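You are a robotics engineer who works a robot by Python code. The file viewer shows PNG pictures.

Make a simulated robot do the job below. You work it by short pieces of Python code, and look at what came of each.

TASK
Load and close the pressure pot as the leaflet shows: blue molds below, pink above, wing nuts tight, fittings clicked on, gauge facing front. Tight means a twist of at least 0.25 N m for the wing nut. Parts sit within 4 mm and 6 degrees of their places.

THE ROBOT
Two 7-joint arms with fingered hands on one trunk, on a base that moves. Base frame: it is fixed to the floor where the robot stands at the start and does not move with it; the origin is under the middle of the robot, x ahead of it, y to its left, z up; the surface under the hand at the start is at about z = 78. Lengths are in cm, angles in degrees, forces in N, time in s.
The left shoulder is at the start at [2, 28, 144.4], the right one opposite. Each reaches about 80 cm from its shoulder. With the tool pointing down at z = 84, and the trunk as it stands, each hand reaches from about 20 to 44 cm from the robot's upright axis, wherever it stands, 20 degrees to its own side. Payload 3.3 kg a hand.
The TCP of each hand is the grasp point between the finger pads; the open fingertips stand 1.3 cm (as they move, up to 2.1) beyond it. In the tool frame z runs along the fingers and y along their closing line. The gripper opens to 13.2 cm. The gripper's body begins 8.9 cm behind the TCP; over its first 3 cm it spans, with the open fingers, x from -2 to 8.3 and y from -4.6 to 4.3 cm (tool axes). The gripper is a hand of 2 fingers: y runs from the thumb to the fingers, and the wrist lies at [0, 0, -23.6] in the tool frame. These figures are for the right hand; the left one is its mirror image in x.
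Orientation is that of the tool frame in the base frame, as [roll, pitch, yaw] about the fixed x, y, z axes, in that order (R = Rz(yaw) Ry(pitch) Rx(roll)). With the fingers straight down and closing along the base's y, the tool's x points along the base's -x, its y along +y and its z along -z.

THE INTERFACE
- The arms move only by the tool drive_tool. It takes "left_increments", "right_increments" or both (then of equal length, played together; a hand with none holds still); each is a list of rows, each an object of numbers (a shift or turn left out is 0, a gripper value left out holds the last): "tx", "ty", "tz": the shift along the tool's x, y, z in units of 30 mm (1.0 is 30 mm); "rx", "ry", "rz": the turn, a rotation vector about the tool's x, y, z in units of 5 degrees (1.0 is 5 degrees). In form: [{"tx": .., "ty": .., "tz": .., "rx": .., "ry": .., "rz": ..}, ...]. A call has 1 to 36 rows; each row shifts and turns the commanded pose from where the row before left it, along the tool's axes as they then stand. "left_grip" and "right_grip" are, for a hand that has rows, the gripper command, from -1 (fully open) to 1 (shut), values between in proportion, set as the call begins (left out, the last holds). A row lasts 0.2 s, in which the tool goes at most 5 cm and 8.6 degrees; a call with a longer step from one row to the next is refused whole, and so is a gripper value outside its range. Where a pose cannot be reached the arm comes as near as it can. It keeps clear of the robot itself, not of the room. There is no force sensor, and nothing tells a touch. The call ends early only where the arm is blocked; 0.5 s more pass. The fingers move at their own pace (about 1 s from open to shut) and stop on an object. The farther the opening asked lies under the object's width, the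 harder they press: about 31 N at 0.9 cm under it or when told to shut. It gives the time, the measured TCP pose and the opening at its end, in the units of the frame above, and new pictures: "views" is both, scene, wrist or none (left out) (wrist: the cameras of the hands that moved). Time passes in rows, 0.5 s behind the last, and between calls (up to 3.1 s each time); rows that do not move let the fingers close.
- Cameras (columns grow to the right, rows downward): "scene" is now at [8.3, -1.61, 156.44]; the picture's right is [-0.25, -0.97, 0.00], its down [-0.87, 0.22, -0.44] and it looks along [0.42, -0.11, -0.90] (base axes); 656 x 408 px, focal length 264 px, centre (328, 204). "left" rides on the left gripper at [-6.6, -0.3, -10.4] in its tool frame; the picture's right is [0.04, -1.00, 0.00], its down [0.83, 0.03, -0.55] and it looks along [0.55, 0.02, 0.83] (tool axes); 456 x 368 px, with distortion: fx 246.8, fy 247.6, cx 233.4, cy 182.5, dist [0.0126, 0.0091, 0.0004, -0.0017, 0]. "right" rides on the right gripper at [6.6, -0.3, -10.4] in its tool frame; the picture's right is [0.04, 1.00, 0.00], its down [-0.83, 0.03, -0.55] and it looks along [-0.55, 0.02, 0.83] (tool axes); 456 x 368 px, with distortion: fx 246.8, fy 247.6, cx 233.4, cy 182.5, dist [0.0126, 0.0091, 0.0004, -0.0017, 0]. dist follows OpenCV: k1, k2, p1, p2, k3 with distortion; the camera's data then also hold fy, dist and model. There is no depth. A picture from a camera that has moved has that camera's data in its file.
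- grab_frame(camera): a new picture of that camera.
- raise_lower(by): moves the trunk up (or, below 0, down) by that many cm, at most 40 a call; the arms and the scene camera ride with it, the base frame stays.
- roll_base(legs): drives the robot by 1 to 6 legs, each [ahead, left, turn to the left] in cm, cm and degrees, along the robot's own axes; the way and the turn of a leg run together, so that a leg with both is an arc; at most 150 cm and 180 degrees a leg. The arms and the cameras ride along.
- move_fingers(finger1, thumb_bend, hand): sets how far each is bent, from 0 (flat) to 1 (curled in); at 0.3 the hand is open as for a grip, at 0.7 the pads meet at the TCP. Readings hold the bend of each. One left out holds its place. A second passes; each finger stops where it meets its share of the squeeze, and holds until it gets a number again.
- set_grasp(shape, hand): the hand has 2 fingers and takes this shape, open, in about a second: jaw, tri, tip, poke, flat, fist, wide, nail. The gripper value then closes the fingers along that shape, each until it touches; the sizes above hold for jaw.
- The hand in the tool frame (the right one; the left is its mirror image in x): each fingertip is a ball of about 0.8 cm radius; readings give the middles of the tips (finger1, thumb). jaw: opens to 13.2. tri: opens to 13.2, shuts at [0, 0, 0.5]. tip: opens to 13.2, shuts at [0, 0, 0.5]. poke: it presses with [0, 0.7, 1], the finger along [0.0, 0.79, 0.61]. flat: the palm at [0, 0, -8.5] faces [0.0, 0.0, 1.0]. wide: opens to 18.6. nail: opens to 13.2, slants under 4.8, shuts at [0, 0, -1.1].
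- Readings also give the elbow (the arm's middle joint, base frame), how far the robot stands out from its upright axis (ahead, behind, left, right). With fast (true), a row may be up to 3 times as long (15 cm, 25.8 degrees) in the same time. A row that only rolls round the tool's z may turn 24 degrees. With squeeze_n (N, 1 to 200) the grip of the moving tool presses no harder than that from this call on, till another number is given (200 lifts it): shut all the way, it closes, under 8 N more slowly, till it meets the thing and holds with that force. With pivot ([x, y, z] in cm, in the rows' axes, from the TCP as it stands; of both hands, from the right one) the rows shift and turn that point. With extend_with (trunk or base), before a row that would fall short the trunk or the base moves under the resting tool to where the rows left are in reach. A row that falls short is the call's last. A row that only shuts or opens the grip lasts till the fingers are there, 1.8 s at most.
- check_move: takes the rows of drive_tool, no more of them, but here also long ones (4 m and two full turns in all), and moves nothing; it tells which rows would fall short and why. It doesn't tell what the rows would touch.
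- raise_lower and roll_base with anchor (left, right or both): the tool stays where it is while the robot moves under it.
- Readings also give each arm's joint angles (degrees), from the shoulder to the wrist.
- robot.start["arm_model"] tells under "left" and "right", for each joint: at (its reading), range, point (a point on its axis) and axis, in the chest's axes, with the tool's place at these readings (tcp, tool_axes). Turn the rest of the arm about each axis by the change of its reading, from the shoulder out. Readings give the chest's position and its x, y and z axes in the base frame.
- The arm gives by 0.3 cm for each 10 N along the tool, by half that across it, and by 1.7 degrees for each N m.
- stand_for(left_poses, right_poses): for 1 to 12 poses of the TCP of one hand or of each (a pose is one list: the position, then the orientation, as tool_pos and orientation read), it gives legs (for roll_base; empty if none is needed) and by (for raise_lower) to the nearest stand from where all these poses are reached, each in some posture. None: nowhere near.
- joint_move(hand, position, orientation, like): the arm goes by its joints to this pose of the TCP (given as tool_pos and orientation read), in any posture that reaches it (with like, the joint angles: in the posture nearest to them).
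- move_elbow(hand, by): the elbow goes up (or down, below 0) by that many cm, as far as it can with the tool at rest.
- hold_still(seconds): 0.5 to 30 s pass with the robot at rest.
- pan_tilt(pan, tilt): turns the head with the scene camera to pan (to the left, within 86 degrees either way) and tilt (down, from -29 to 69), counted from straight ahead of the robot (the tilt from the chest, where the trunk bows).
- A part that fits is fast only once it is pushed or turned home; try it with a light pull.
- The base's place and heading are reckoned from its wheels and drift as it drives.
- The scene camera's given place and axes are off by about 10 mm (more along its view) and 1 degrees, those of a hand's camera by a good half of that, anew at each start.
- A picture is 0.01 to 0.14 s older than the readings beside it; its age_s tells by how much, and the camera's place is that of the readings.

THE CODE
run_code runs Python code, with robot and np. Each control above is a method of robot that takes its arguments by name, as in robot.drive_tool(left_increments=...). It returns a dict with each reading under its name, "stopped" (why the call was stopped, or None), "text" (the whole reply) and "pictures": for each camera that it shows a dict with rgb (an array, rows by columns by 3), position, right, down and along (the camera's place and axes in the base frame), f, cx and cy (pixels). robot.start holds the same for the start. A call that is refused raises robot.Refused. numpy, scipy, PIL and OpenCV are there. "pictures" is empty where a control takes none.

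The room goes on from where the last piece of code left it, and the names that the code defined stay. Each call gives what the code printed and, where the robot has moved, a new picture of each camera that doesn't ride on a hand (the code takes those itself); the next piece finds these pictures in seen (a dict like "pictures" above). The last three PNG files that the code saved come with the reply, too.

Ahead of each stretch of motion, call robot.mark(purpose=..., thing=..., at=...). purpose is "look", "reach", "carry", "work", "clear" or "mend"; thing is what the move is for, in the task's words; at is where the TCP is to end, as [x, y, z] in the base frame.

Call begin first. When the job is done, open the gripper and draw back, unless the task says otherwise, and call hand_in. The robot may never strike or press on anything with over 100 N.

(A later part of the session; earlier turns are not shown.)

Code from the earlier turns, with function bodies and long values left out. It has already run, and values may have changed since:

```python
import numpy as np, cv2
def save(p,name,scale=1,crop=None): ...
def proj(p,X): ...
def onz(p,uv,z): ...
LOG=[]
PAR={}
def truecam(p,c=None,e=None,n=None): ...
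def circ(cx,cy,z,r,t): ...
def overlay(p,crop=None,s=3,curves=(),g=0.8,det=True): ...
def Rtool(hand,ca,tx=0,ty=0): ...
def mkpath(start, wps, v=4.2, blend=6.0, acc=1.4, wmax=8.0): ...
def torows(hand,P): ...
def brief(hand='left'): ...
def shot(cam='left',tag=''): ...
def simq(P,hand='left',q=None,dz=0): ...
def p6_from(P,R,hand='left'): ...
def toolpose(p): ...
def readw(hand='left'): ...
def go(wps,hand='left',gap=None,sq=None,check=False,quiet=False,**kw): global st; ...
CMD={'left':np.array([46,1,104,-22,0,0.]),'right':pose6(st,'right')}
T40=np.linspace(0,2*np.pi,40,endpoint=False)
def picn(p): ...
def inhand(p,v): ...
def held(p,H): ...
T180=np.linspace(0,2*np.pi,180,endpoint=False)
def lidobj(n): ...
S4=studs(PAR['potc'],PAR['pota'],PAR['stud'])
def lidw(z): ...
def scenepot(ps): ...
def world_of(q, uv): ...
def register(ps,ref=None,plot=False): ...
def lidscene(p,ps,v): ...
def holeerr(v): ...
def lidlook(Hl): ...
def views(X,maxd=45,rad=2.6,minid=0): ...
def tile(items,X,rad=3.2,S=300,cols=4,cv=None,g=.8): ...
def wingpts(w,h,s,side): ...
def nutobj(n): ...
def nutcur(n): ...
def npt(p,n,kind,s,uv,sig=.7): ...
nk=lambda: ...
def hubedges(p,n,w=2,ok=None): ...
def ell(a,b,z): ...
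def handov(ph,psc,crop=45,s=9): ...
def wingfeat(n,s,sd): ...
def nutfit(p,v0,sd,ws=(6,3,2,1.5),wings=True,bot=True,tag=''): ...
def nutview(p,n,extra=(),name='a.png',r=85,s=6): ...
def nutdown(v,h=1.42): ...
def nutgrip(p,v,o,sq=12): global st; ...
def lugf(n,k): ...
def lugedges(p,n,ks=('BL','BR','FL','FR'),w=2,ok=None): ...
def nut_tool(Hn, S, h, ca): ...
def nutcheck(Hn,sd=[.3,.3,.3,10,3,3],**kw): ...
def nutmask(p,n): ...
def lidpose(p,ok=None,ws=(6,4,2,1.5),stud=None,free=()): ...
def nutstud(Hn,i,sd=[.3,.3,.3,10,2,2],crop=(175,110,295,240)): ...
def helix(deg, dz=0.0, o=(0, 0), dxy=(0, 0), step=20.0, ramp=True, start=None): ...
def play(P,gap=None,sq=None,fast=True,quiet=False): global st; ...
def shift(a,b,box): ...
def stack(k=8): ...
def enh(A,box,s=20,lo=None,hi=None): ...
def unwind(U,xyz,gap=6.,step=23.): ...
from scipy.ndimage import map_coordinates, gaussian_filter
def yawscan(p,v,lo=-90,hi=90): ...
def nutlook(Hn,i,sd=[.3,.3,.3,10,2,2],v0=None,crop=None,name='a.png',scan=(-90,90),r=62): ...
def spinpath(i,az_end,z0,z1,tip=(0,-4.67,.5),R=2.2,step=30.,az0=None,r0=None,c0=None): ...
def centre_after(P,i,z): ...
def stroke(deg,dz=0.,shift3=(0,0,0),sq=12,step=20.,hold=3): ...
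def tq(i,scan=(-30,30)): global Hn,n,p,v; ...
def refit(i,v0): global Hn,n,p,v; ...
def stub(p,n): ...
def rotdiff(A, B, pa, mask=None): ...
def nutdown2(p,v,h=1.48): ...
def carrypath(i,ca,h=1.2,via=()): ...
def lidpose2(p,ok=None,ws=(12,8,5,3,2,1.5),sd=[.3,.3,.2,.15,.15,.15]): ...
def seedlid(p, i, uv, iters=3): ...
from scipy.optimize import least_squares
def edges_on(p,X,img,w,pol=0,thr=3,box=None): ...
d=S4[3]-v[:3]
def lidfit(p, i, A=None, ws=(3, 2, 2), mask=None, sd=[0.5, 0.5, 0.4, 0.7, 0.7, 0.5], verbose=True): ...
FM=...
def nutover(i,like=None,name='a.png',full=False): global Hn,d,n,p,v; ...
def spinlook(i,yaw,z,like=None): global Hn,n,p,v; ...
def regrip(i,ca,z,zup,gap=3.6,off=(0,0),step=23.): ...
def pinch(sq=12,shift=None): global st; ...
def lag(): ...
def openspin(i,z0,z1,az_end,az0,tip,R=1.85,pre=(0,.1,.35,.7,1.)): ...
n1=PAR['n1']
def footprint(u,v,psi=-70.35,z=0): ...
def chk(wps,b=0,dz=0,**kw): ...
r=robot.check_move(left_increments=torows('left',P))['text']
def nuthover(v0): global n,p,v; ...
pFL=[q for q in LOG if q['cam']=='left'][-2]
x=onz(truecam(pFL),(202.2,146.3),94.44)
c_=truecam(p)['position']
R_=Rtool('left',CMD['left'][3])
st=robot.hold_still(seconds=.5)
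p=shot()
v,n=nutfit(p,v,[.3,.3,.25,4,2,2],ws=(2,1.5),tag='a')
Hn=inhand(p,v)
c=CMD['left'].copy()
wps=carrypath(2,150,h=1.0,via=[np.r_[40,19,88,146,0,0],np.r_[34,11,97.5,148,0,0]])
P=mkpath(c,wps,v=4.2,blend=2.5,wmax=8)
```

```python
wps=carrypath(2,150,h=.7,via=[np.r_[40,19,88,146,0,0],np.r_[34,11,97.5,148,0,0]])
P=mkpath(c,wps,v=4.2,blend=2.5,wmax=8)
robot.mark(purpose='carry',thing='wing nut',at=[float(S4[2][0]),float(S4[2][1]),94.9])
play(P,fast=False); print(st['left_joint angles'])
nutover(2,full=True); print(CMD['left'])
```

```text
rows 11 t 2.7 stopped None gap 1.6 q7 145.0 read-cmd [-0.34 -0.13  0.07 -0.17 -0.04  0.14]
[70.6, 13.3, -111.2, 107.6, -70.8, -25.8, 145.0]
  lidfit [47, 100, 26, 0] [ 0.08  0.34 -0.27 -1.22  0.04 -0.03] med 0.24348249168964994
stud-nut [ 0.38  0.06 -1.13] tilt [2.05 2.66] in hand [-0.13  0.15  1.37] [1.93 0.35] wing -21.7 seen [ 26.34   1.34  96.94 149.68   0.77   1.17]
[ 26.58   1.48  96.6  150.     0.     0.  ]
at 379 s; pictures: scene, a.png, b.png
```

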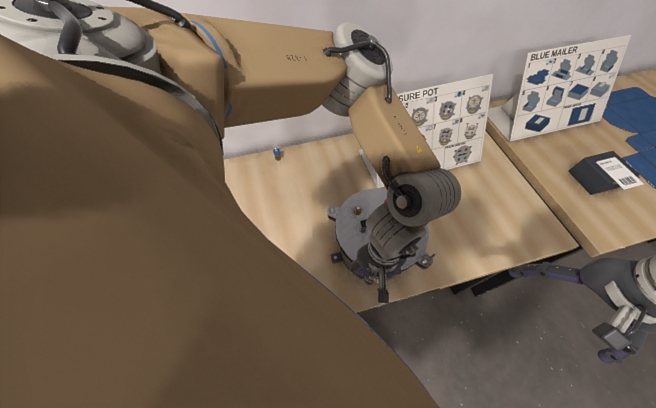

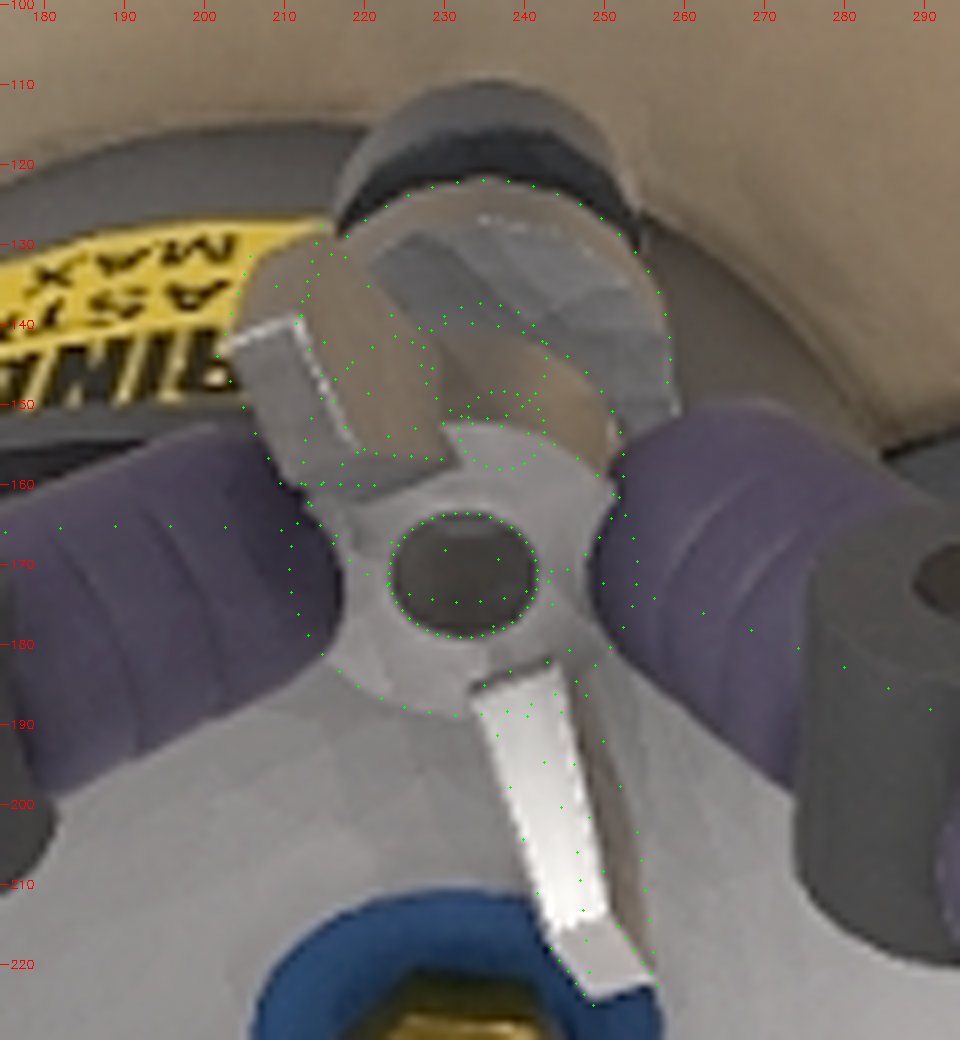

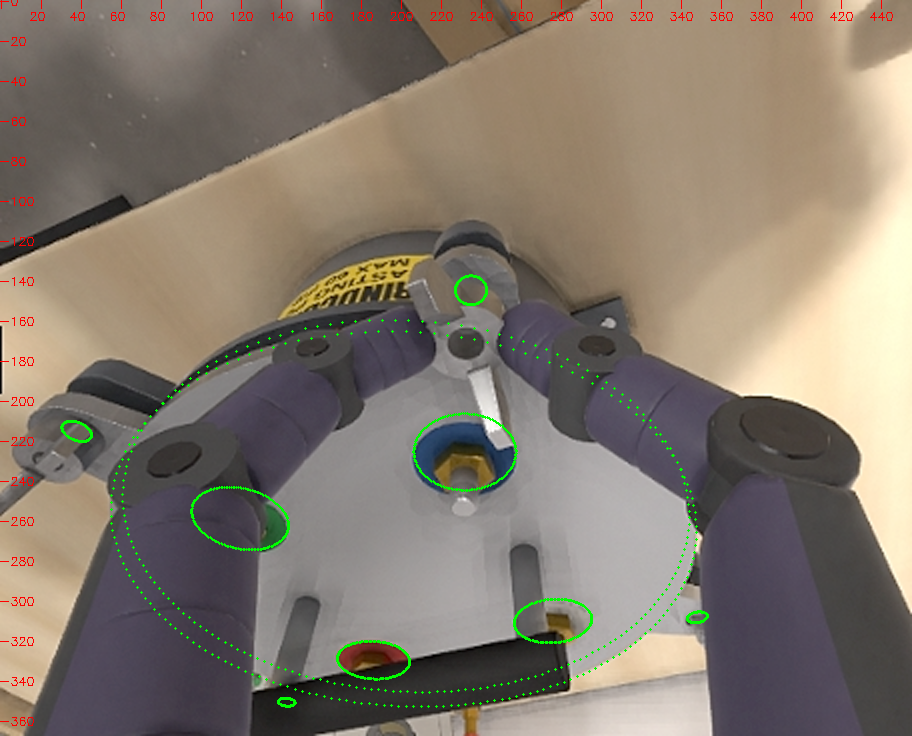

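```python
def lidfit(p,i,A=None,ws=(3,2,2),mask=None,sd=[.5,.5,.4,.7,.7,.5],verbose=True):
    A=p['rgb'].astype(float) if A is None else A; A=gaussian_filter(A,(.5,.5,0)); RB=A[...,0]-A[...,2]; GR=A.mean(2); L=lidobj('lidp'); tt=np.linspace(0,2*np.pi,360); e=PAR[picn(p)]; k=('BL','BR','FL','FR')[i]
    m=np.zeros(GR.shape,np.uint8); cv2.fillPoly(m,[np.array(FM)],1)
    ok=lambda u:m[int(u[1]),int(u[0])]==0 and (mask is None or mask(u[None])[0])
    c0=PAR['lidp']; la=np.array([55.02,-55.02,148.01,-148.01]); X=L['rim'](tt); az=np.degrees(np.arctan2(X[:,1]-c0[1],X[:,0]-c0[0]))-c0[3]
    free=np.abs((az[:,None]-la+180)%360-180).min(1)>12
    def inward(X,c):
        U=proj(truecam(p),X); c_=proj(truecam(p),c); T=np.gradient(U,axis=0); N=np.c_[T[:,1],-T[:,0]]; vis=(U[:,0]>0)&(U[:,0]<456)&(U[:,1]>0)&(U[:,1]<368); return np.sign(np.median(((c_-U)*N).sum(1)[vis])) if vis.any() else 1
    for w in ws:
        rim=[o for o in edges_on(p,X,RB,w,box=ok,thr=2,pol=-inward(X,c0[:3])) if free[np.abs(X-o[0]).sum(1).argmin()]]
        disc=[]
        for c,im,s in (('blue',-RB,1),('red',RB,1),('green',A[...,1]-A[...,0],1),('white',GR,1)):
            Xd=L[c](tt[::6]); disc+=edges_on(p,Xd,im,w,thr=5,box=ok,pol=inward(Xd,Xd.mean(0)))
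        Xl=lugf('lidp',k)(np.linspace(-1.5,1.5,40)); lug=edges_on(p,Xl,RB,w,thr=1.5,box=ok,pol=-inward(Xl,L['h'+k](T40).mean(0)))
        Xh=L['h'+k](tt[::9]); hole=edges_on(p,Xh,GR,1.5,thr=8,box=ok,pol=-inward(Xh,Xh.mean(0))) if w<3 else []
        E=rim+disc+lug+hole; Xs=np.array([o[0] for o in E]); Uo=np.array([o[1] for o in E]); Ns=np.array([o[2] for o in E])
        def res(x):
            e[:]=x; return np.r_[((proj(truecam(p),Xs)-Uo)*Ns).sum(1)/max(.5,w/4),x/np.array(sd)]
        r=least_squares(res,e.copy(),loss='soft_l1' if w>2.5 else 'cauchy'); res(r.x)
    if verbose: print('  lidfit',[len(a) for a in(rim,disc,lug,hole)],e,'med',np.median(np.abs(r.fun[:-6]))*.5)
def nutover(i,like=None,name='a.png',full=False,ws=(8,6,4,3,2,2)):
    global p,v,n,Hn,d
    p=shot(); v,n=nutfit(p,held(p,Hn),[.3,.3,.3,10,3,3],ws=(4,3,2),wings=False); v[3]=yawscan(p,v,-40,40)[0]
    v,n=nutfit(p,v,[.3,.3,.3,4,3,3],ws=(2,1.5,1.5),tag='a'); Hn=inhand(p,v); ok=nutmask(p,n)
    if like is not None:
        e=PAR[picn(p)]; f=lambda x:(e.__setitem__(slice(None),x),np.r_[(p6_from(*toolpose(p))-like+180)%360-180])[1]; f(least_squares(f,np.zeros(6)).x); ws=ws[2:]
    lidfit(p,i,A=stack(4),mask=ok,ws=ws); v=held(p,Hn); PAR[n]=v.copy(); d=S4[i]-v[:3]; k=('BL','BR','FL','FR')[i]
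    print('stud-nut',d,'tilt',v[4:],'in hand',Hn[0],np.degrees(Hn[1][:2,2]),'wing %.1f'%np.degrees(np.arctan2(Hn[1][1,0],Hn[1][0,0])),'seen',p6_from(*toolpose(p)))
    cv=nutcur(n)+[lugf('lidp',k)(np.linspace(-1.5,1.5,24)),lidobj('lidp')['h'+k](T40[::2]),lidobj('lidp')['rim'](T180),circ(*S4[i],.29,T40[::2])]
    save(overlay(p,(175,100,295,230),8,curves=cv,g=.8,det=False),name)
    if full: save(overlay(p,(0,0,456,368),2,curves=[f(T180) for f in lidobj('lidp').values()],g=.8,det=False),'b.png')
nutover(2,full=True)
```

```text
lidfit [46, 96, 25, 0] [ 0.13 -0.3  -0.12  0.02  0.17  0.18] med 0.13855667951929665
stud-nut [ 0.53 -0.07 -0.76] tilt [1.34 1.37] in hand [-0.11  0.14  1.39] [1.7  0.67] wing -21.9 seen [ 26.14   1.5   96.58 149.77  -0.09   0.24]
at 379 s; pictures: a.png, b.png
```

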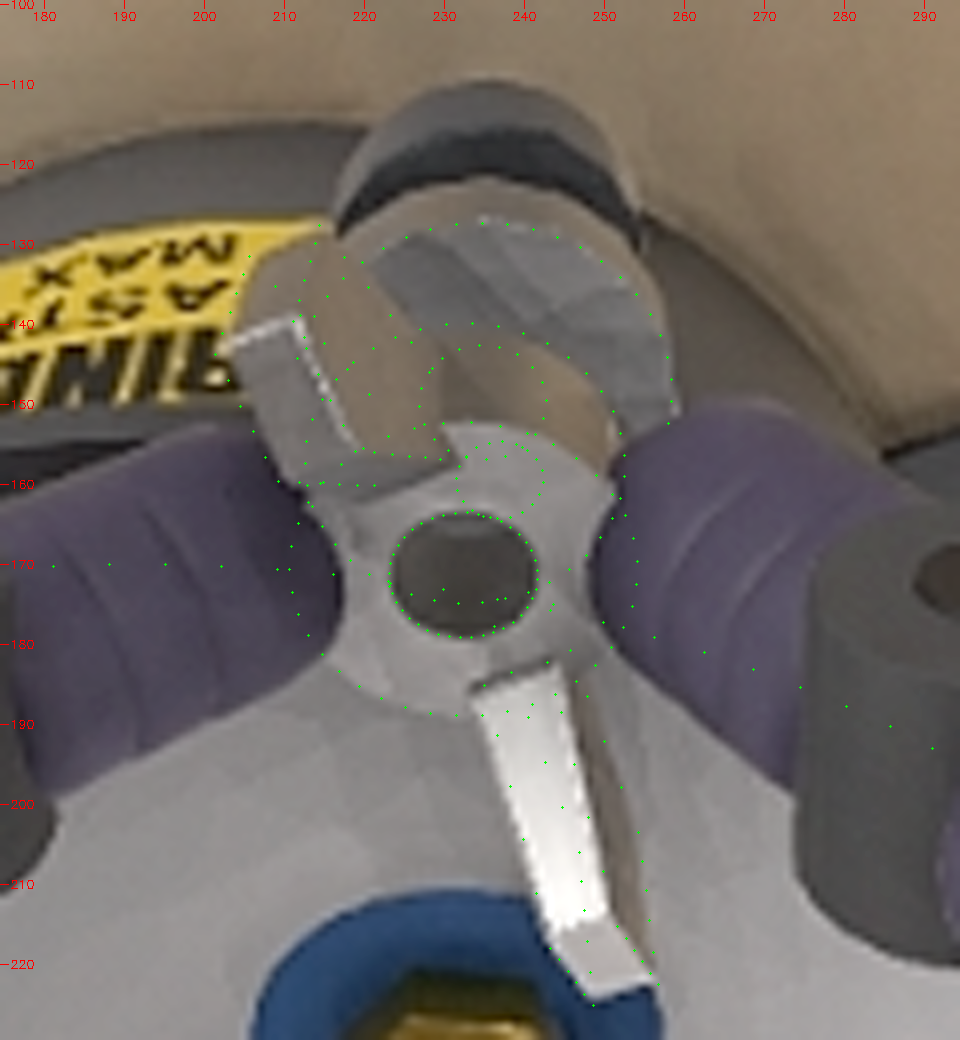

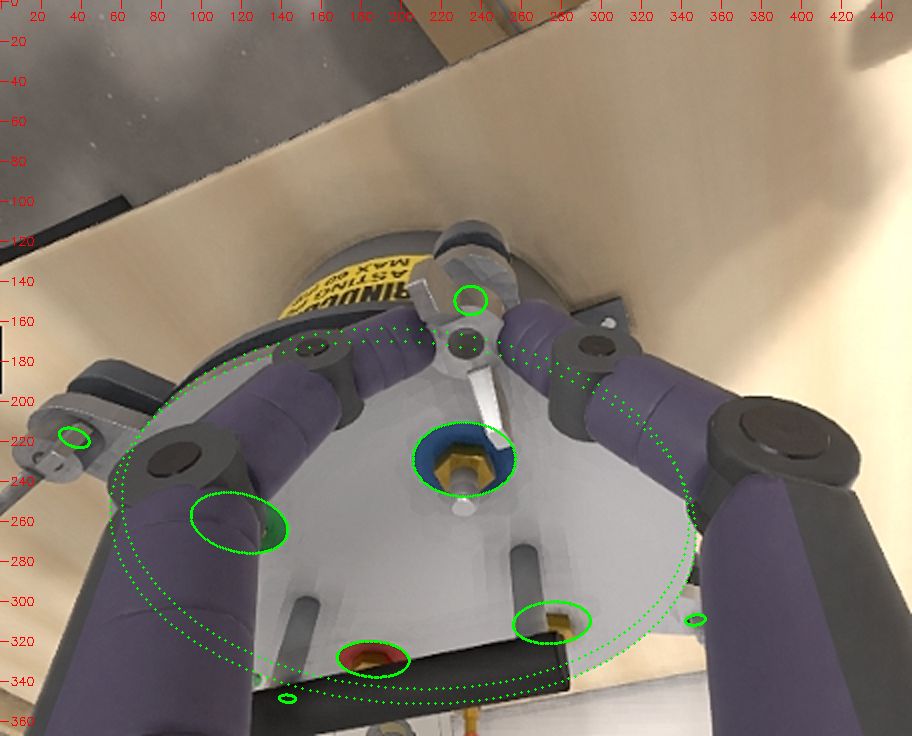

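```python
S4[2][1]=1.33
seen0=p6_from(*toolpose(p)); mv=np.array([.53,-.1,-.45,0,0,0])
go([(CMD['left']+mv,.5)],quiet=True)
nutover(2,like=seen0+mv)
if np.linalg.norm(d[:2])<.22:
    seen0=p6_from(*toolpose(p)); mv=np.r_[d[:2],d[2]-.55,0,0,0]; c=CMD['left'].copy()
    go([(c+[d[0],d[1],d[2]*.6,0,0,0],.4),(c+mv,.4)],blend=.02,quiet=True)
    nutover(2,like=seen0+mv,name='b.png'); print(st['left_fingertips'])
```

```text
rows 2 read-cmd [-0.28 -0.24 -0.08 -0.07 -0.12  0.19]
  lidfit [44, 90, 29, 0] [ 0.14 -0.31  0.07  0.08  0.21 -0.07] med 0.008461171999780604
stud-nut [-0.14  0.02 -0.12] tilt [1.45 1.03] in hand [-0.1   0.14  1.4 ] [1.52 0.91] wing -22.2 seen [ 26.81   1.38  95.96 149.77  -0.1    0.17]
   rows 2 read-cmd [-0.13  0.01 -0.17 -0.07 -0.17  0.1 ]
  lidfit [41, 109, 23, 0] [ 0.12 -0.39  0.02  0.07  0.16  0.01] med 0.15767010766329037
stud-nut [ 0.08 -0.07  0.6 ] tilt [4.01 7.74] in hand [-0.22  0.17  1.41] [ 8.65 -0.16] wing -22.7 seen [ 26.7    1.45  95.25 149.77  -0.23   0.16]
[[-0.08, 1.59, 0.46], [0.01, -1.46, 0.35]]
at 381 s; pictures: scene, a.png, b.png
```

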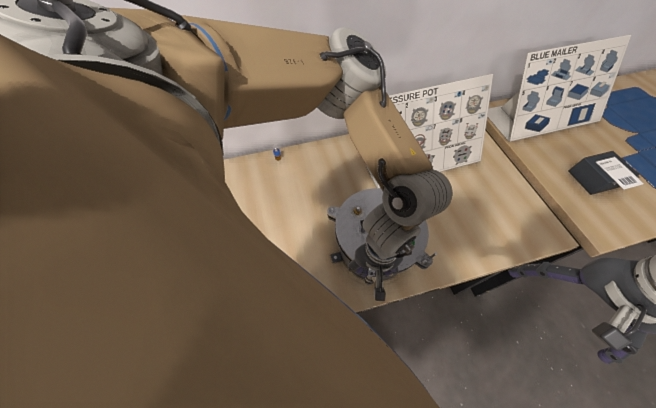

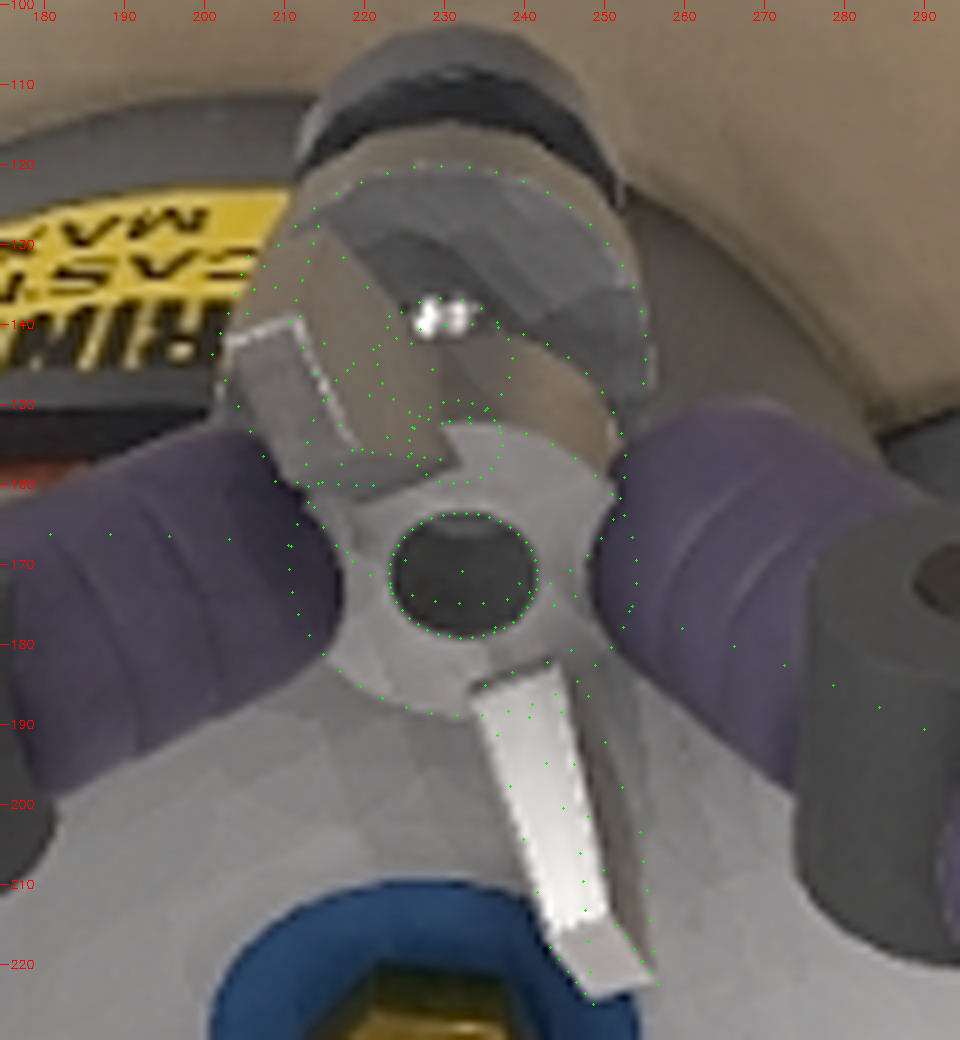

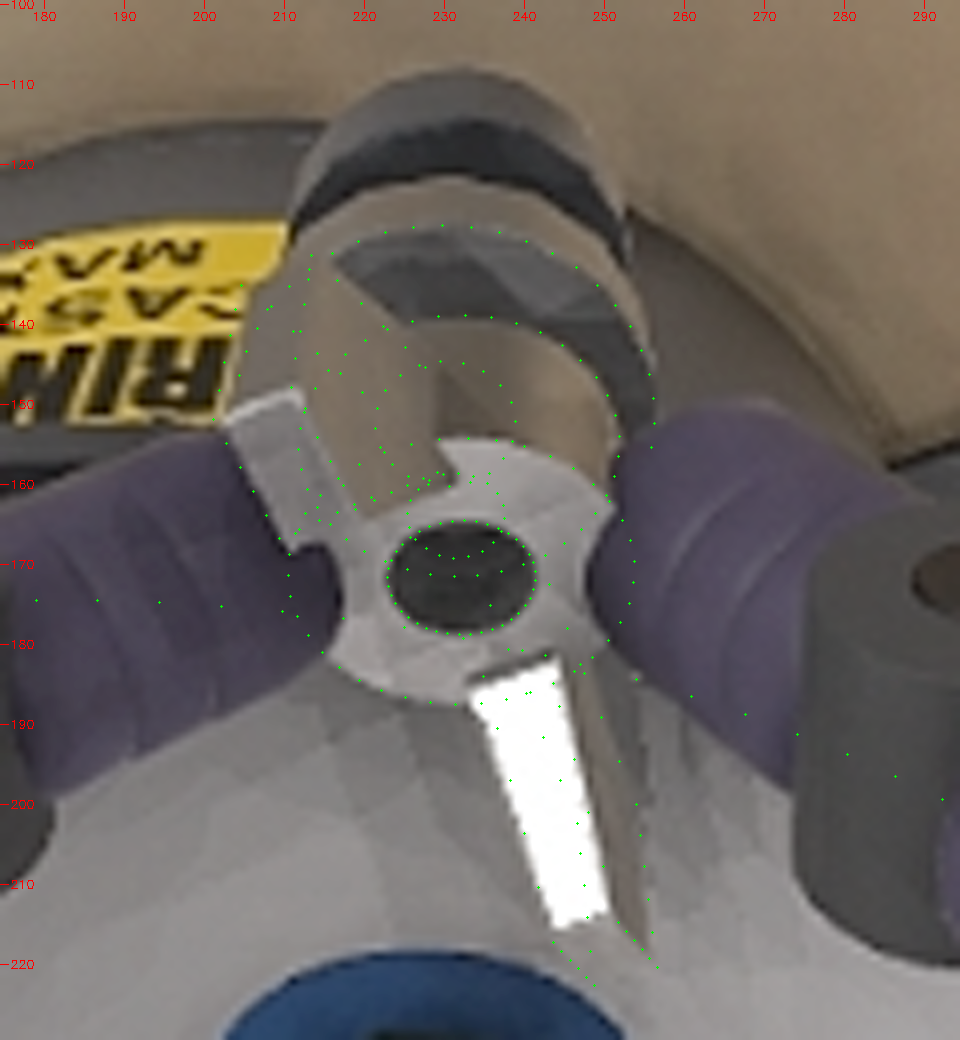

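```python
robot.mark(purpose='work',thing='wing nut',at=[float(S4[2][0]),float(S4[2][1]),94.8])
seen0=p6_from(*toolpose(p)); c0=CMD['left'].copy(); sh=Rtool('left',c0[3])@np.array([-.15,0,0])
P1=helix(-16,-.4,(.03,.15),sh[:2],step=6); P2=helix(-54,-.12,(.03,.15),step=14,start=P1[-1],ramp=False)
play(np.r_[P1,P2[1:]])
nutover(2,like=seen0+CMD['left']-c0); print(st['left_fingertips'],st['left_joint angles'],CMD['left']); print('stub',stub(p,n)[0])
```

```text
rows 8 t 1.9 stopped None gap 1.59 q7 74.5 read-cmd [-0.29 -0.15 -0.09  0.23  0.1  -0.02]
  lidfit [93, 64, 6, 0] [-0.14 -0.25  0.02  0.38 -0.2   0.14] med 0.008892117587793891
stud-nut [ 0.1  -0.04  1.08] tilt [0.59 1.09] in hand [0.02 0.25 1.44] [ 0.59 -1.15] wing 3.2 seen [26.66  1.35 94.8  80.28 -0.18  0.06]
[[0.04, 1.55, 0.48], [0.0, -1.32, 0.41]] [74.7, 10.9, -121.8, 105.5, -59.8, -23.6, 74.5] [26.94  1.33 94.96 80.    0.    0.  ]
stub nan
at 383 s; pictures: scene, a.png
```

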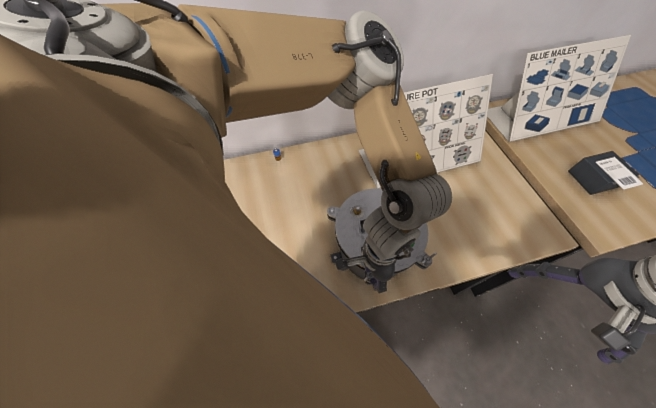

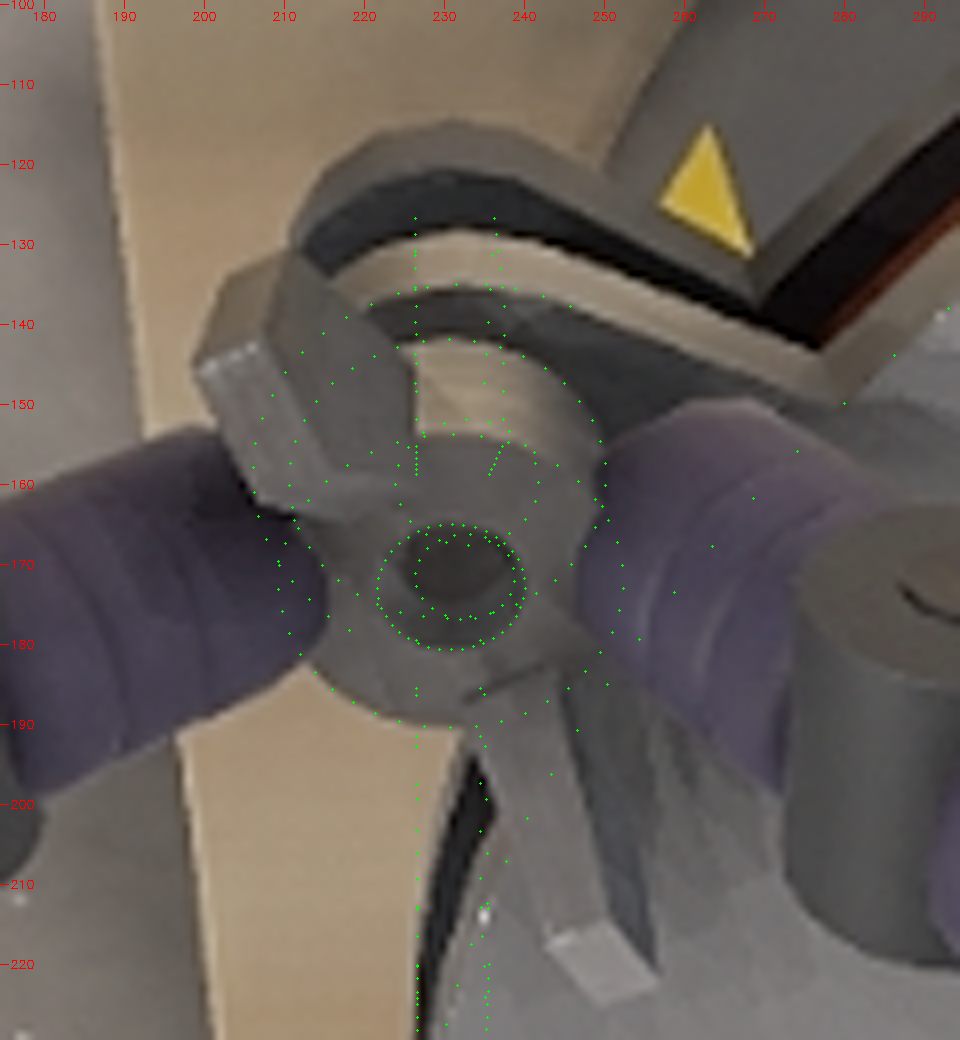

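```python
s_=p6_from(*toolpose(p)); CMD['left'][:2]=s_[:2]+[-.03,0]
P=openspin(2,95.8,95.55,-41-750,-10,(0,-4.65,.5),pre=(0,.05,.2,.6,1.)); print(len(P)); r=robot.check_move(left_increments=torows('left',P))['text']; print(r); assert 'every row' in r
play(P,gap=7.5,sq=200,fast=False)
spinlook(2,104-750+720,93.25); print(st['left_joint angles'],'expected yaw',(104-750)%180)
```

```text
34
every row is in reach
left fingertips at the last pose, as now bent (base frame): [[21.1, 0.7, 94.9], [24.0, 0.2, 95.0]]
rows 33 t 8.1 stopped None gap 7.92 q7 77.6 read-cmd [ 0.2  -0.05 -0.11  0.03  0.18 -0.13]
nut [ 26.51   1.35  93.42 153.04   1.01   1.18] stub: foot over level lid 0.34 in hand [-1.62 -3.52  2.11] wing 107.0 tips [[0.07, 4.5, 0.52], [-0.04, -4.76, 0.46]]
[74.8, 2.9, -120.2, 99.7, -61.8, -20.1, 77.6] expected yaw 74
at 391 s; pictures: scene, a.png
```

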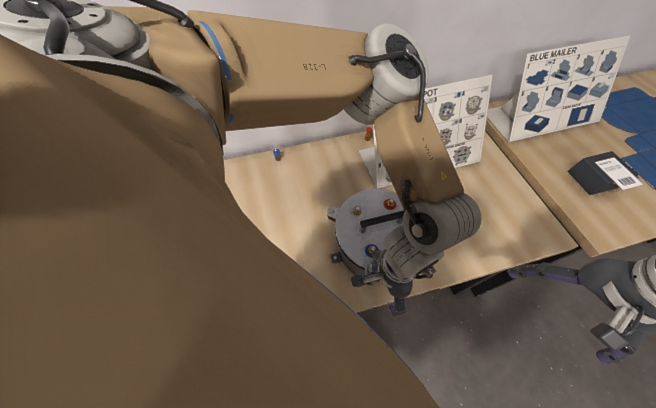

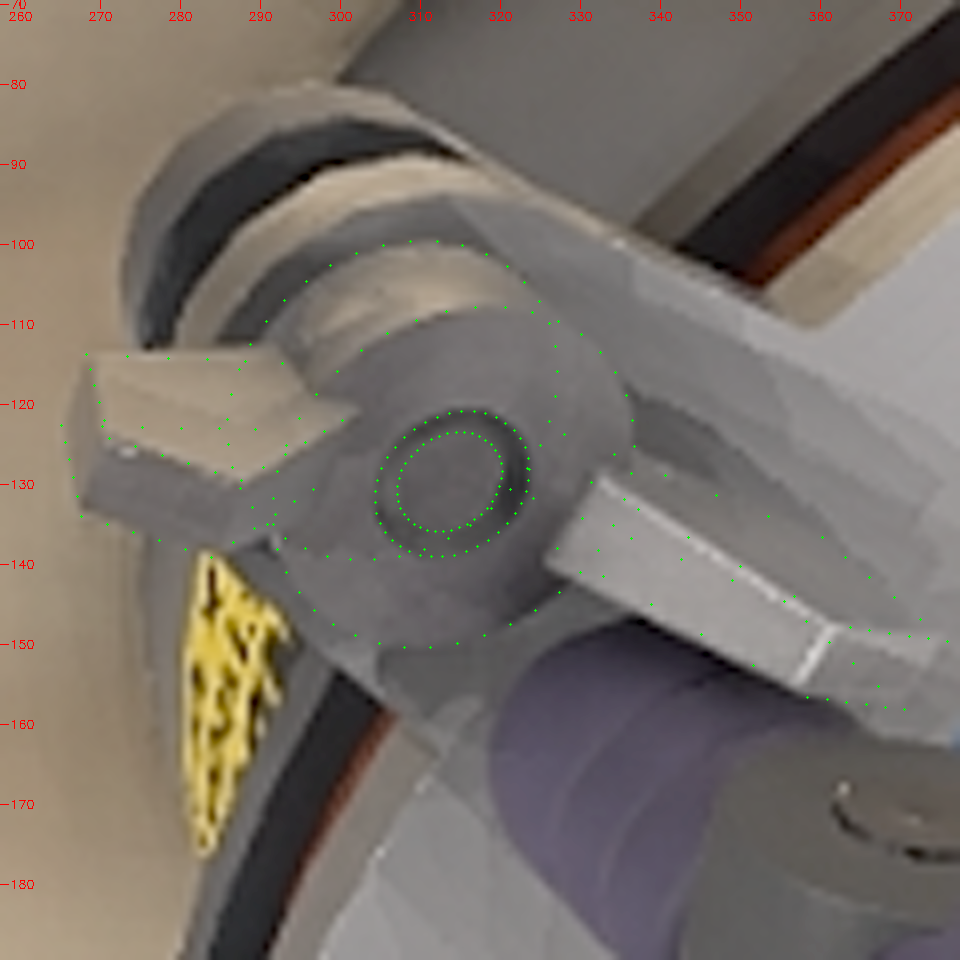

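```python
def forkcycle(i,U,stroke_,z,dz=-.06,up=2.3,c0=None,xy=None,step=23.):
    c=(CMD['left'] if c0 is None else c0).copy(); xy=c[:2] if xy is None else xy; n=int(np.ceil(U/step+.5)); w=np.ones(n); w[0]=w[-1]=.75; s=np.cumsum(w)/w.sum(); P=[c]
    for k,f in enumerate(s):
        a=c.copy(); a[3]+=U*f; g=min(1,(k+1)/3); a[:2]+=(xy-c[:2])*g; a[2]=c[2]+(z+up-c[2])*(.3,.75,1)[min(k,2)]; P.append(a)
    e=P[-1].copy(); P[-1][2]-=.3*up*0; e[2]=z; P+=[e+[0,0,up*.5,2,0,0],e+[0,0,up*.08,0,0,0]]
    H=helix(-stroke_,dz,step=step,start=e); return np.r_[P,H[1:]]
def forklook(i,yaw,z):
    spinlook(i,yaw,z); print('   lag %.2f'%lag(),'q7',st['left_joint angles'][6],'gap',st['left_finger_gap'],'read-cmd',readw()-CMD['left'])
P=regrip(2,116,95.35,97.7); P=np.r_[P,helix(-265,-.08,step=23,start=P[-1])[1:]]; r=robot.check_move(left_increments=torows('left',P))['text']; print(len(P),r); assert 'every row' in r
play(P,gap=1.9,sq=30)
forklook(2,153-245,93.3)
```

```text
22 every row is in reach
left fingertips at the last pose, as now bent (base frame): [[29.0, -2.5, 94.6], [24.3, 5.4, 94.6]]
rows 21 t 4.7 stopped None gap 1.76 q7 -149.6 read-cmd [-0.06  0.39  0.5  -0.27  0.09  0.05]
nut [ 26.51   1.23  93.3  -93.48  -1.01   0.1 ] stub: foot over level lid 0.23 in hand [-0.28  0.45  2.6 ] wing 124.3 tips [[-0.07, 1.4, 0.43], [-0.01, -1.76, 0.56]]
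   lag -0.27 q7 -149.6 gap 1.76 read-cmd [-0.06  0.39  0.5  -0.27  0.09  0.05]
at 396 s; pictures: scene, a.png
```

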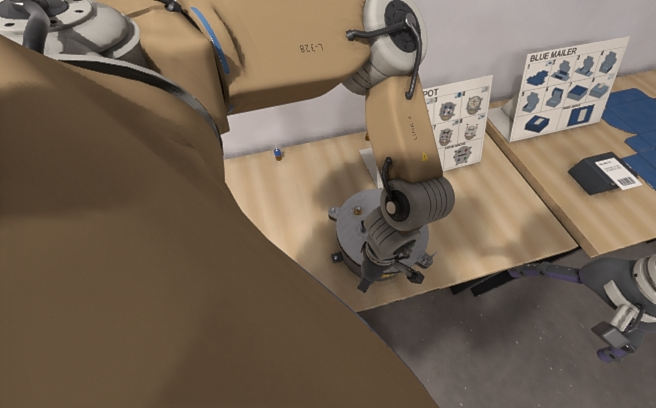

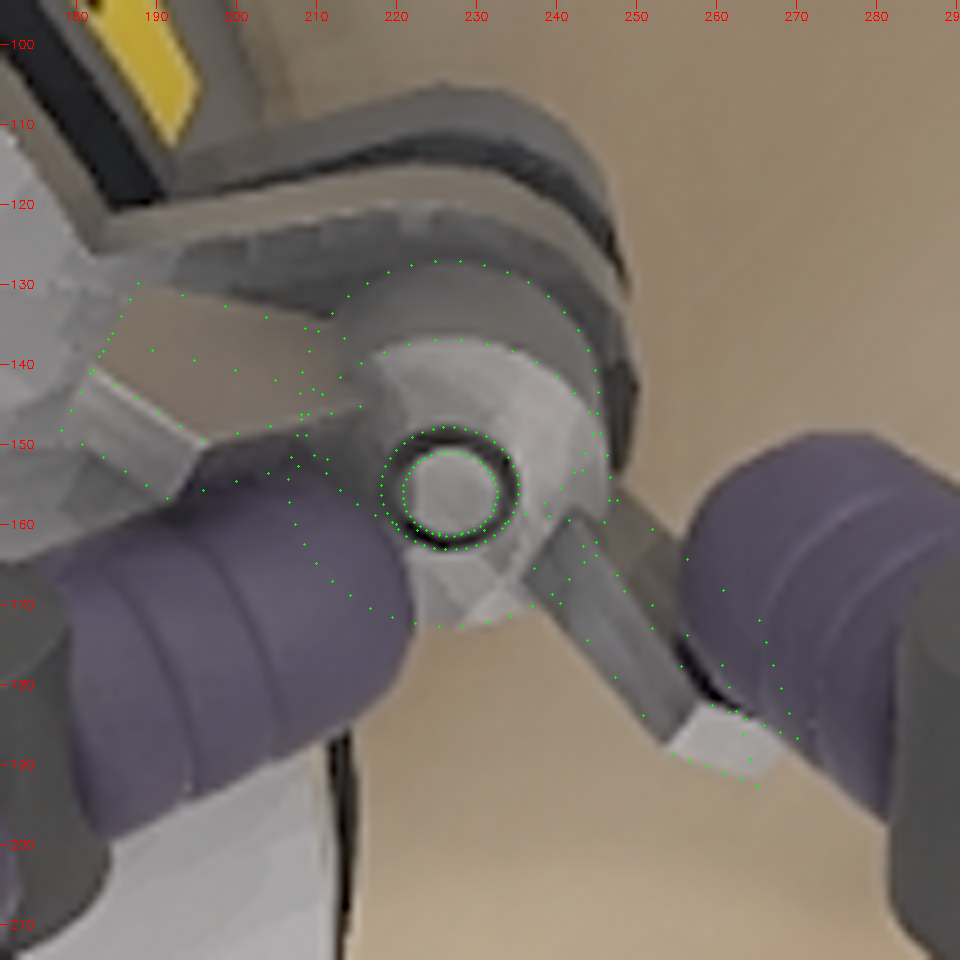

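```python
def unwind(U,xyz,gap=5.8,step=23.,up=.7):
    c0=CMD['left'].copy(); n=int(np.ceil(U/step+1.3)); w=np.ones(n); w[0]=.2; w[-1]=.5; s=np.r_[0,np.cumsum(w)/w.sum()]; P=[]; xyz=np.array(xyz,float); ztop=max(xyz[2]+up,c0[2])
    for k,f in enumerate(s):
        g=np.clip((k-1)/3,0,1); c=c0.copy(); c[3]+=U*f; c[:2]+=(xyz[:2]-c0[:2])*g; c[4:]*=1-g
        c[2]=c0[2]+(ztop-c0[2])*min(1,k/2) if k<n-2 else ztop+(xyz[2]-ztop)*(k-n+3)/3; P.append(c)
    play(np.array(P),gap=gap,sq=200)
def stroke(deg,dz=0.,shift3=(0,0,0),gap=1.45,sq=200,step=22.,hold=3):
    c0=CMD['left'].copy(); H=[c0+np.r_[np.array(shift3)*min(1,k/2),-.4*k,0,0] for k in range(hold+1)]
    P=helix(-(deg-.4*hold),dz,step=step,start=H[-1]); play(np.r_[H[:-1],P],gap=gap,sq=sq)
unwind(275,[26.52,1.27,94.77])
forklook(2,-93.5,93.3)
```

```text
rows 14 t 3.3 stopped None gap 5.85 q7 115.2 read-cmd [ 0.18 -0.01 -0.2   0.33  0.22  0.04]
nut [ 26.59   1.21  93.28 -92.7    0.5    0.2 ] stub: foot over level lid 0.25 in hand [-0.15  0.17  1.39] wing 38.9 tips [[-0.04, 3.61, 0.44], [0.06, -3.77, 0.42]]
   lag 0.33 q7 115.2 gap 5.85 read-cmd [ 0.18 -0.01 -0.2   0.33  0.22  0.04]
at 399 s; pictures: scene, a.png
```

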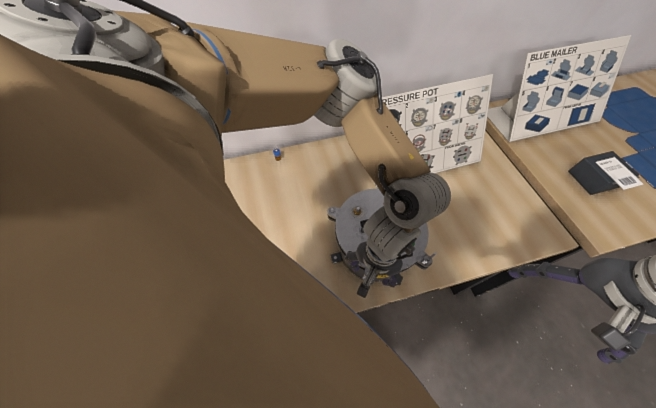

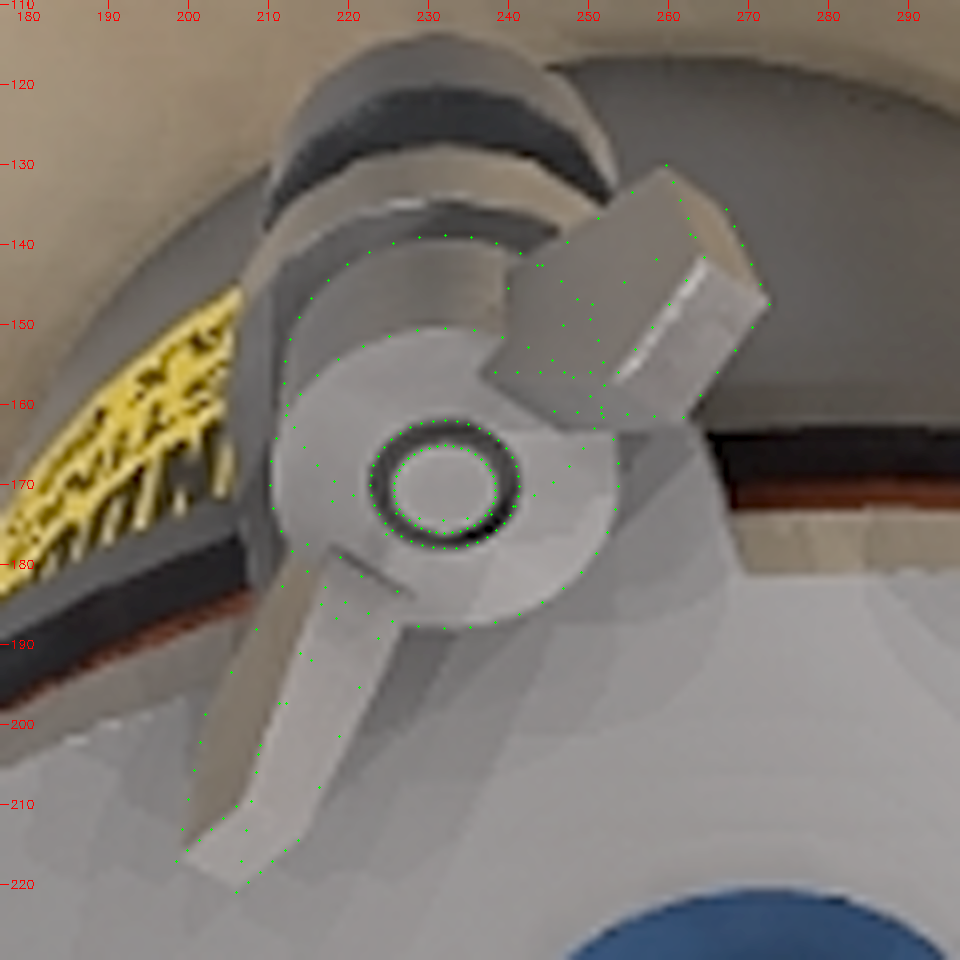

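```python
def shiftfor(Hn,zwant=1.47,k=.7): 
    o=Hn[0]; return Rtool('left',CMD['left'][3])@np.array([o[0]*k,(o[1]-.08)*k,(o[2]-zwant)*k])
stroke(280,-.08,shiftfor(Hn))
forklook(2,-92.7-250,93.2)
```

```text
rows 17 t 3.9 stopped None gap 1.76 q7 -157.0 read-cmd [ 0.36  0.05 -0.28 -0.37  0.17 -0.36]
nut [  26.51    1.24   93.1  -336.14    1.13   -0.17] stub: foot over level lid 0.18 in hand [-0.28 -0.06  1.47] wing 1.8 tips [[0.01, 1.45, 0.38], [0.05, -1.57, 0.39]]
   lag -0.37 q7 -157.0 gap 1.76 read-cmd [ 0.36  0.05 -0.28 -0.37  0.17 -0.36]
at 403 s; pictures: scene, a.png
```

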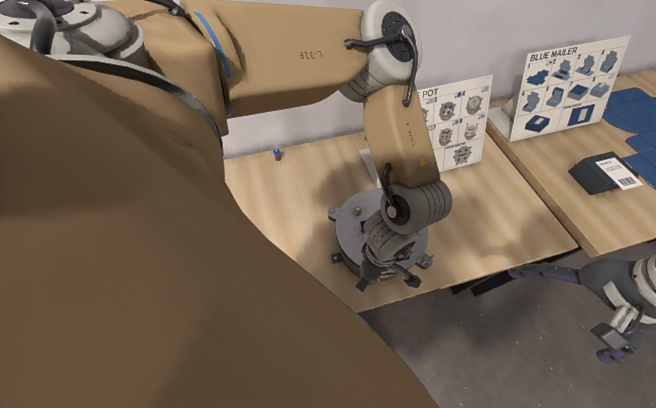

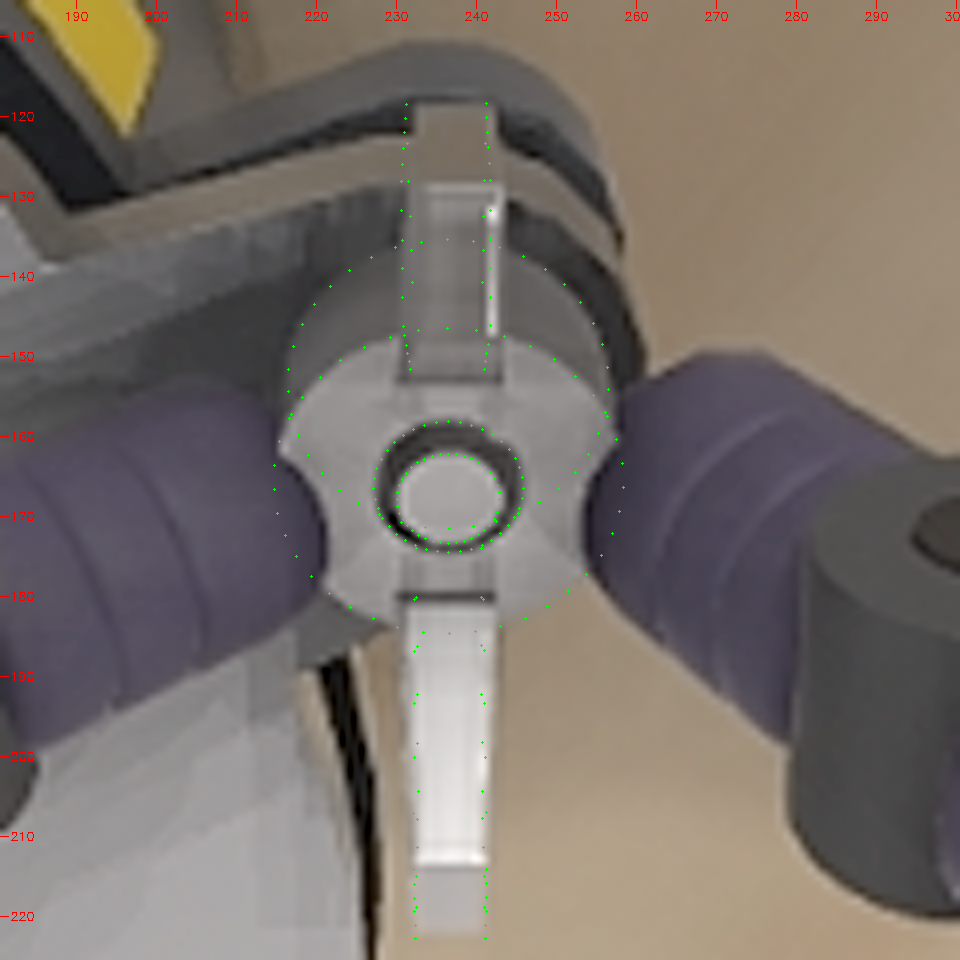

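```python
def wang(): return np.degrees(np.arctan2(Hn[1][1,0],Hn[1][0,0]))%180
def rewind(i,Umax,z,lo=137,hi=222,drop=.0):
    w=wang(); U=next(u for u in np.arange(Umax,0,-1) if lo<=(w+u-lo)%180+lo<=hi); yaw=v[3]
    unwind(U,[CEN[i][0],CEN[i][1],z]); forklook(i,yaw,z-1.47); return U
CEN={2:np.array([26.42,1.27])}
U=rewind(2,330,94.72); print(U)
q7=st['left_joint angles'][6]; o=Hn[0]; assert np.abs(o[:2]).max()<.4 and 135<=(wang()-135)%180+135<=226
D=min(330,q7+165); yaw=v[3]; stroke(D,-.08,shiftfor(Hn))
forklook(2,yaw-D+30,93.05); print(D)
```

```text
rows 16 t 3.6 stopped None gap 5.71 q7 163.2 read-cmd [ 0.2  -0.14 -0.09 -0.07 -0.2   0.01]
nut [  26.6     1.21   93.13 -324.27    0.15   -0.45] stub: foot over level lid 0.18 in hand [-0.09 -0.01  1.45] wing -39.8 tips [[0.02, 3.62, 0.48], [-0.05, -3.67, 0.36]]
   lag -0.07 q7 163.2 gap 5.71 read-cmd [ 0.2  -0.14 -0.09 -0.07 -0.2   0.01]
330
rows 19 t 4.3 stopped None gap 1.06 q7 -151.9 read-cmd [-1.18 -1.19 -0.17  2.33 -0.61  0.46]
nut [  26.57    1.13   93.05 -556.69    0.76    0.7 ] stub: foot over level lid 0.11 in hand [ 1.88 -0.22  1.54] wing -133.4 tips [[0.04, 1.35, 0.58], [-0.02, -1.14, 0.43]]
   lag 2.33 q7 -151.9 gap 1.06 read-cmd [-1.18 -1.19 -0.17  2.33 -0.61  0.46]
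328.2
at 411 s; pictures: scene, a.png
```

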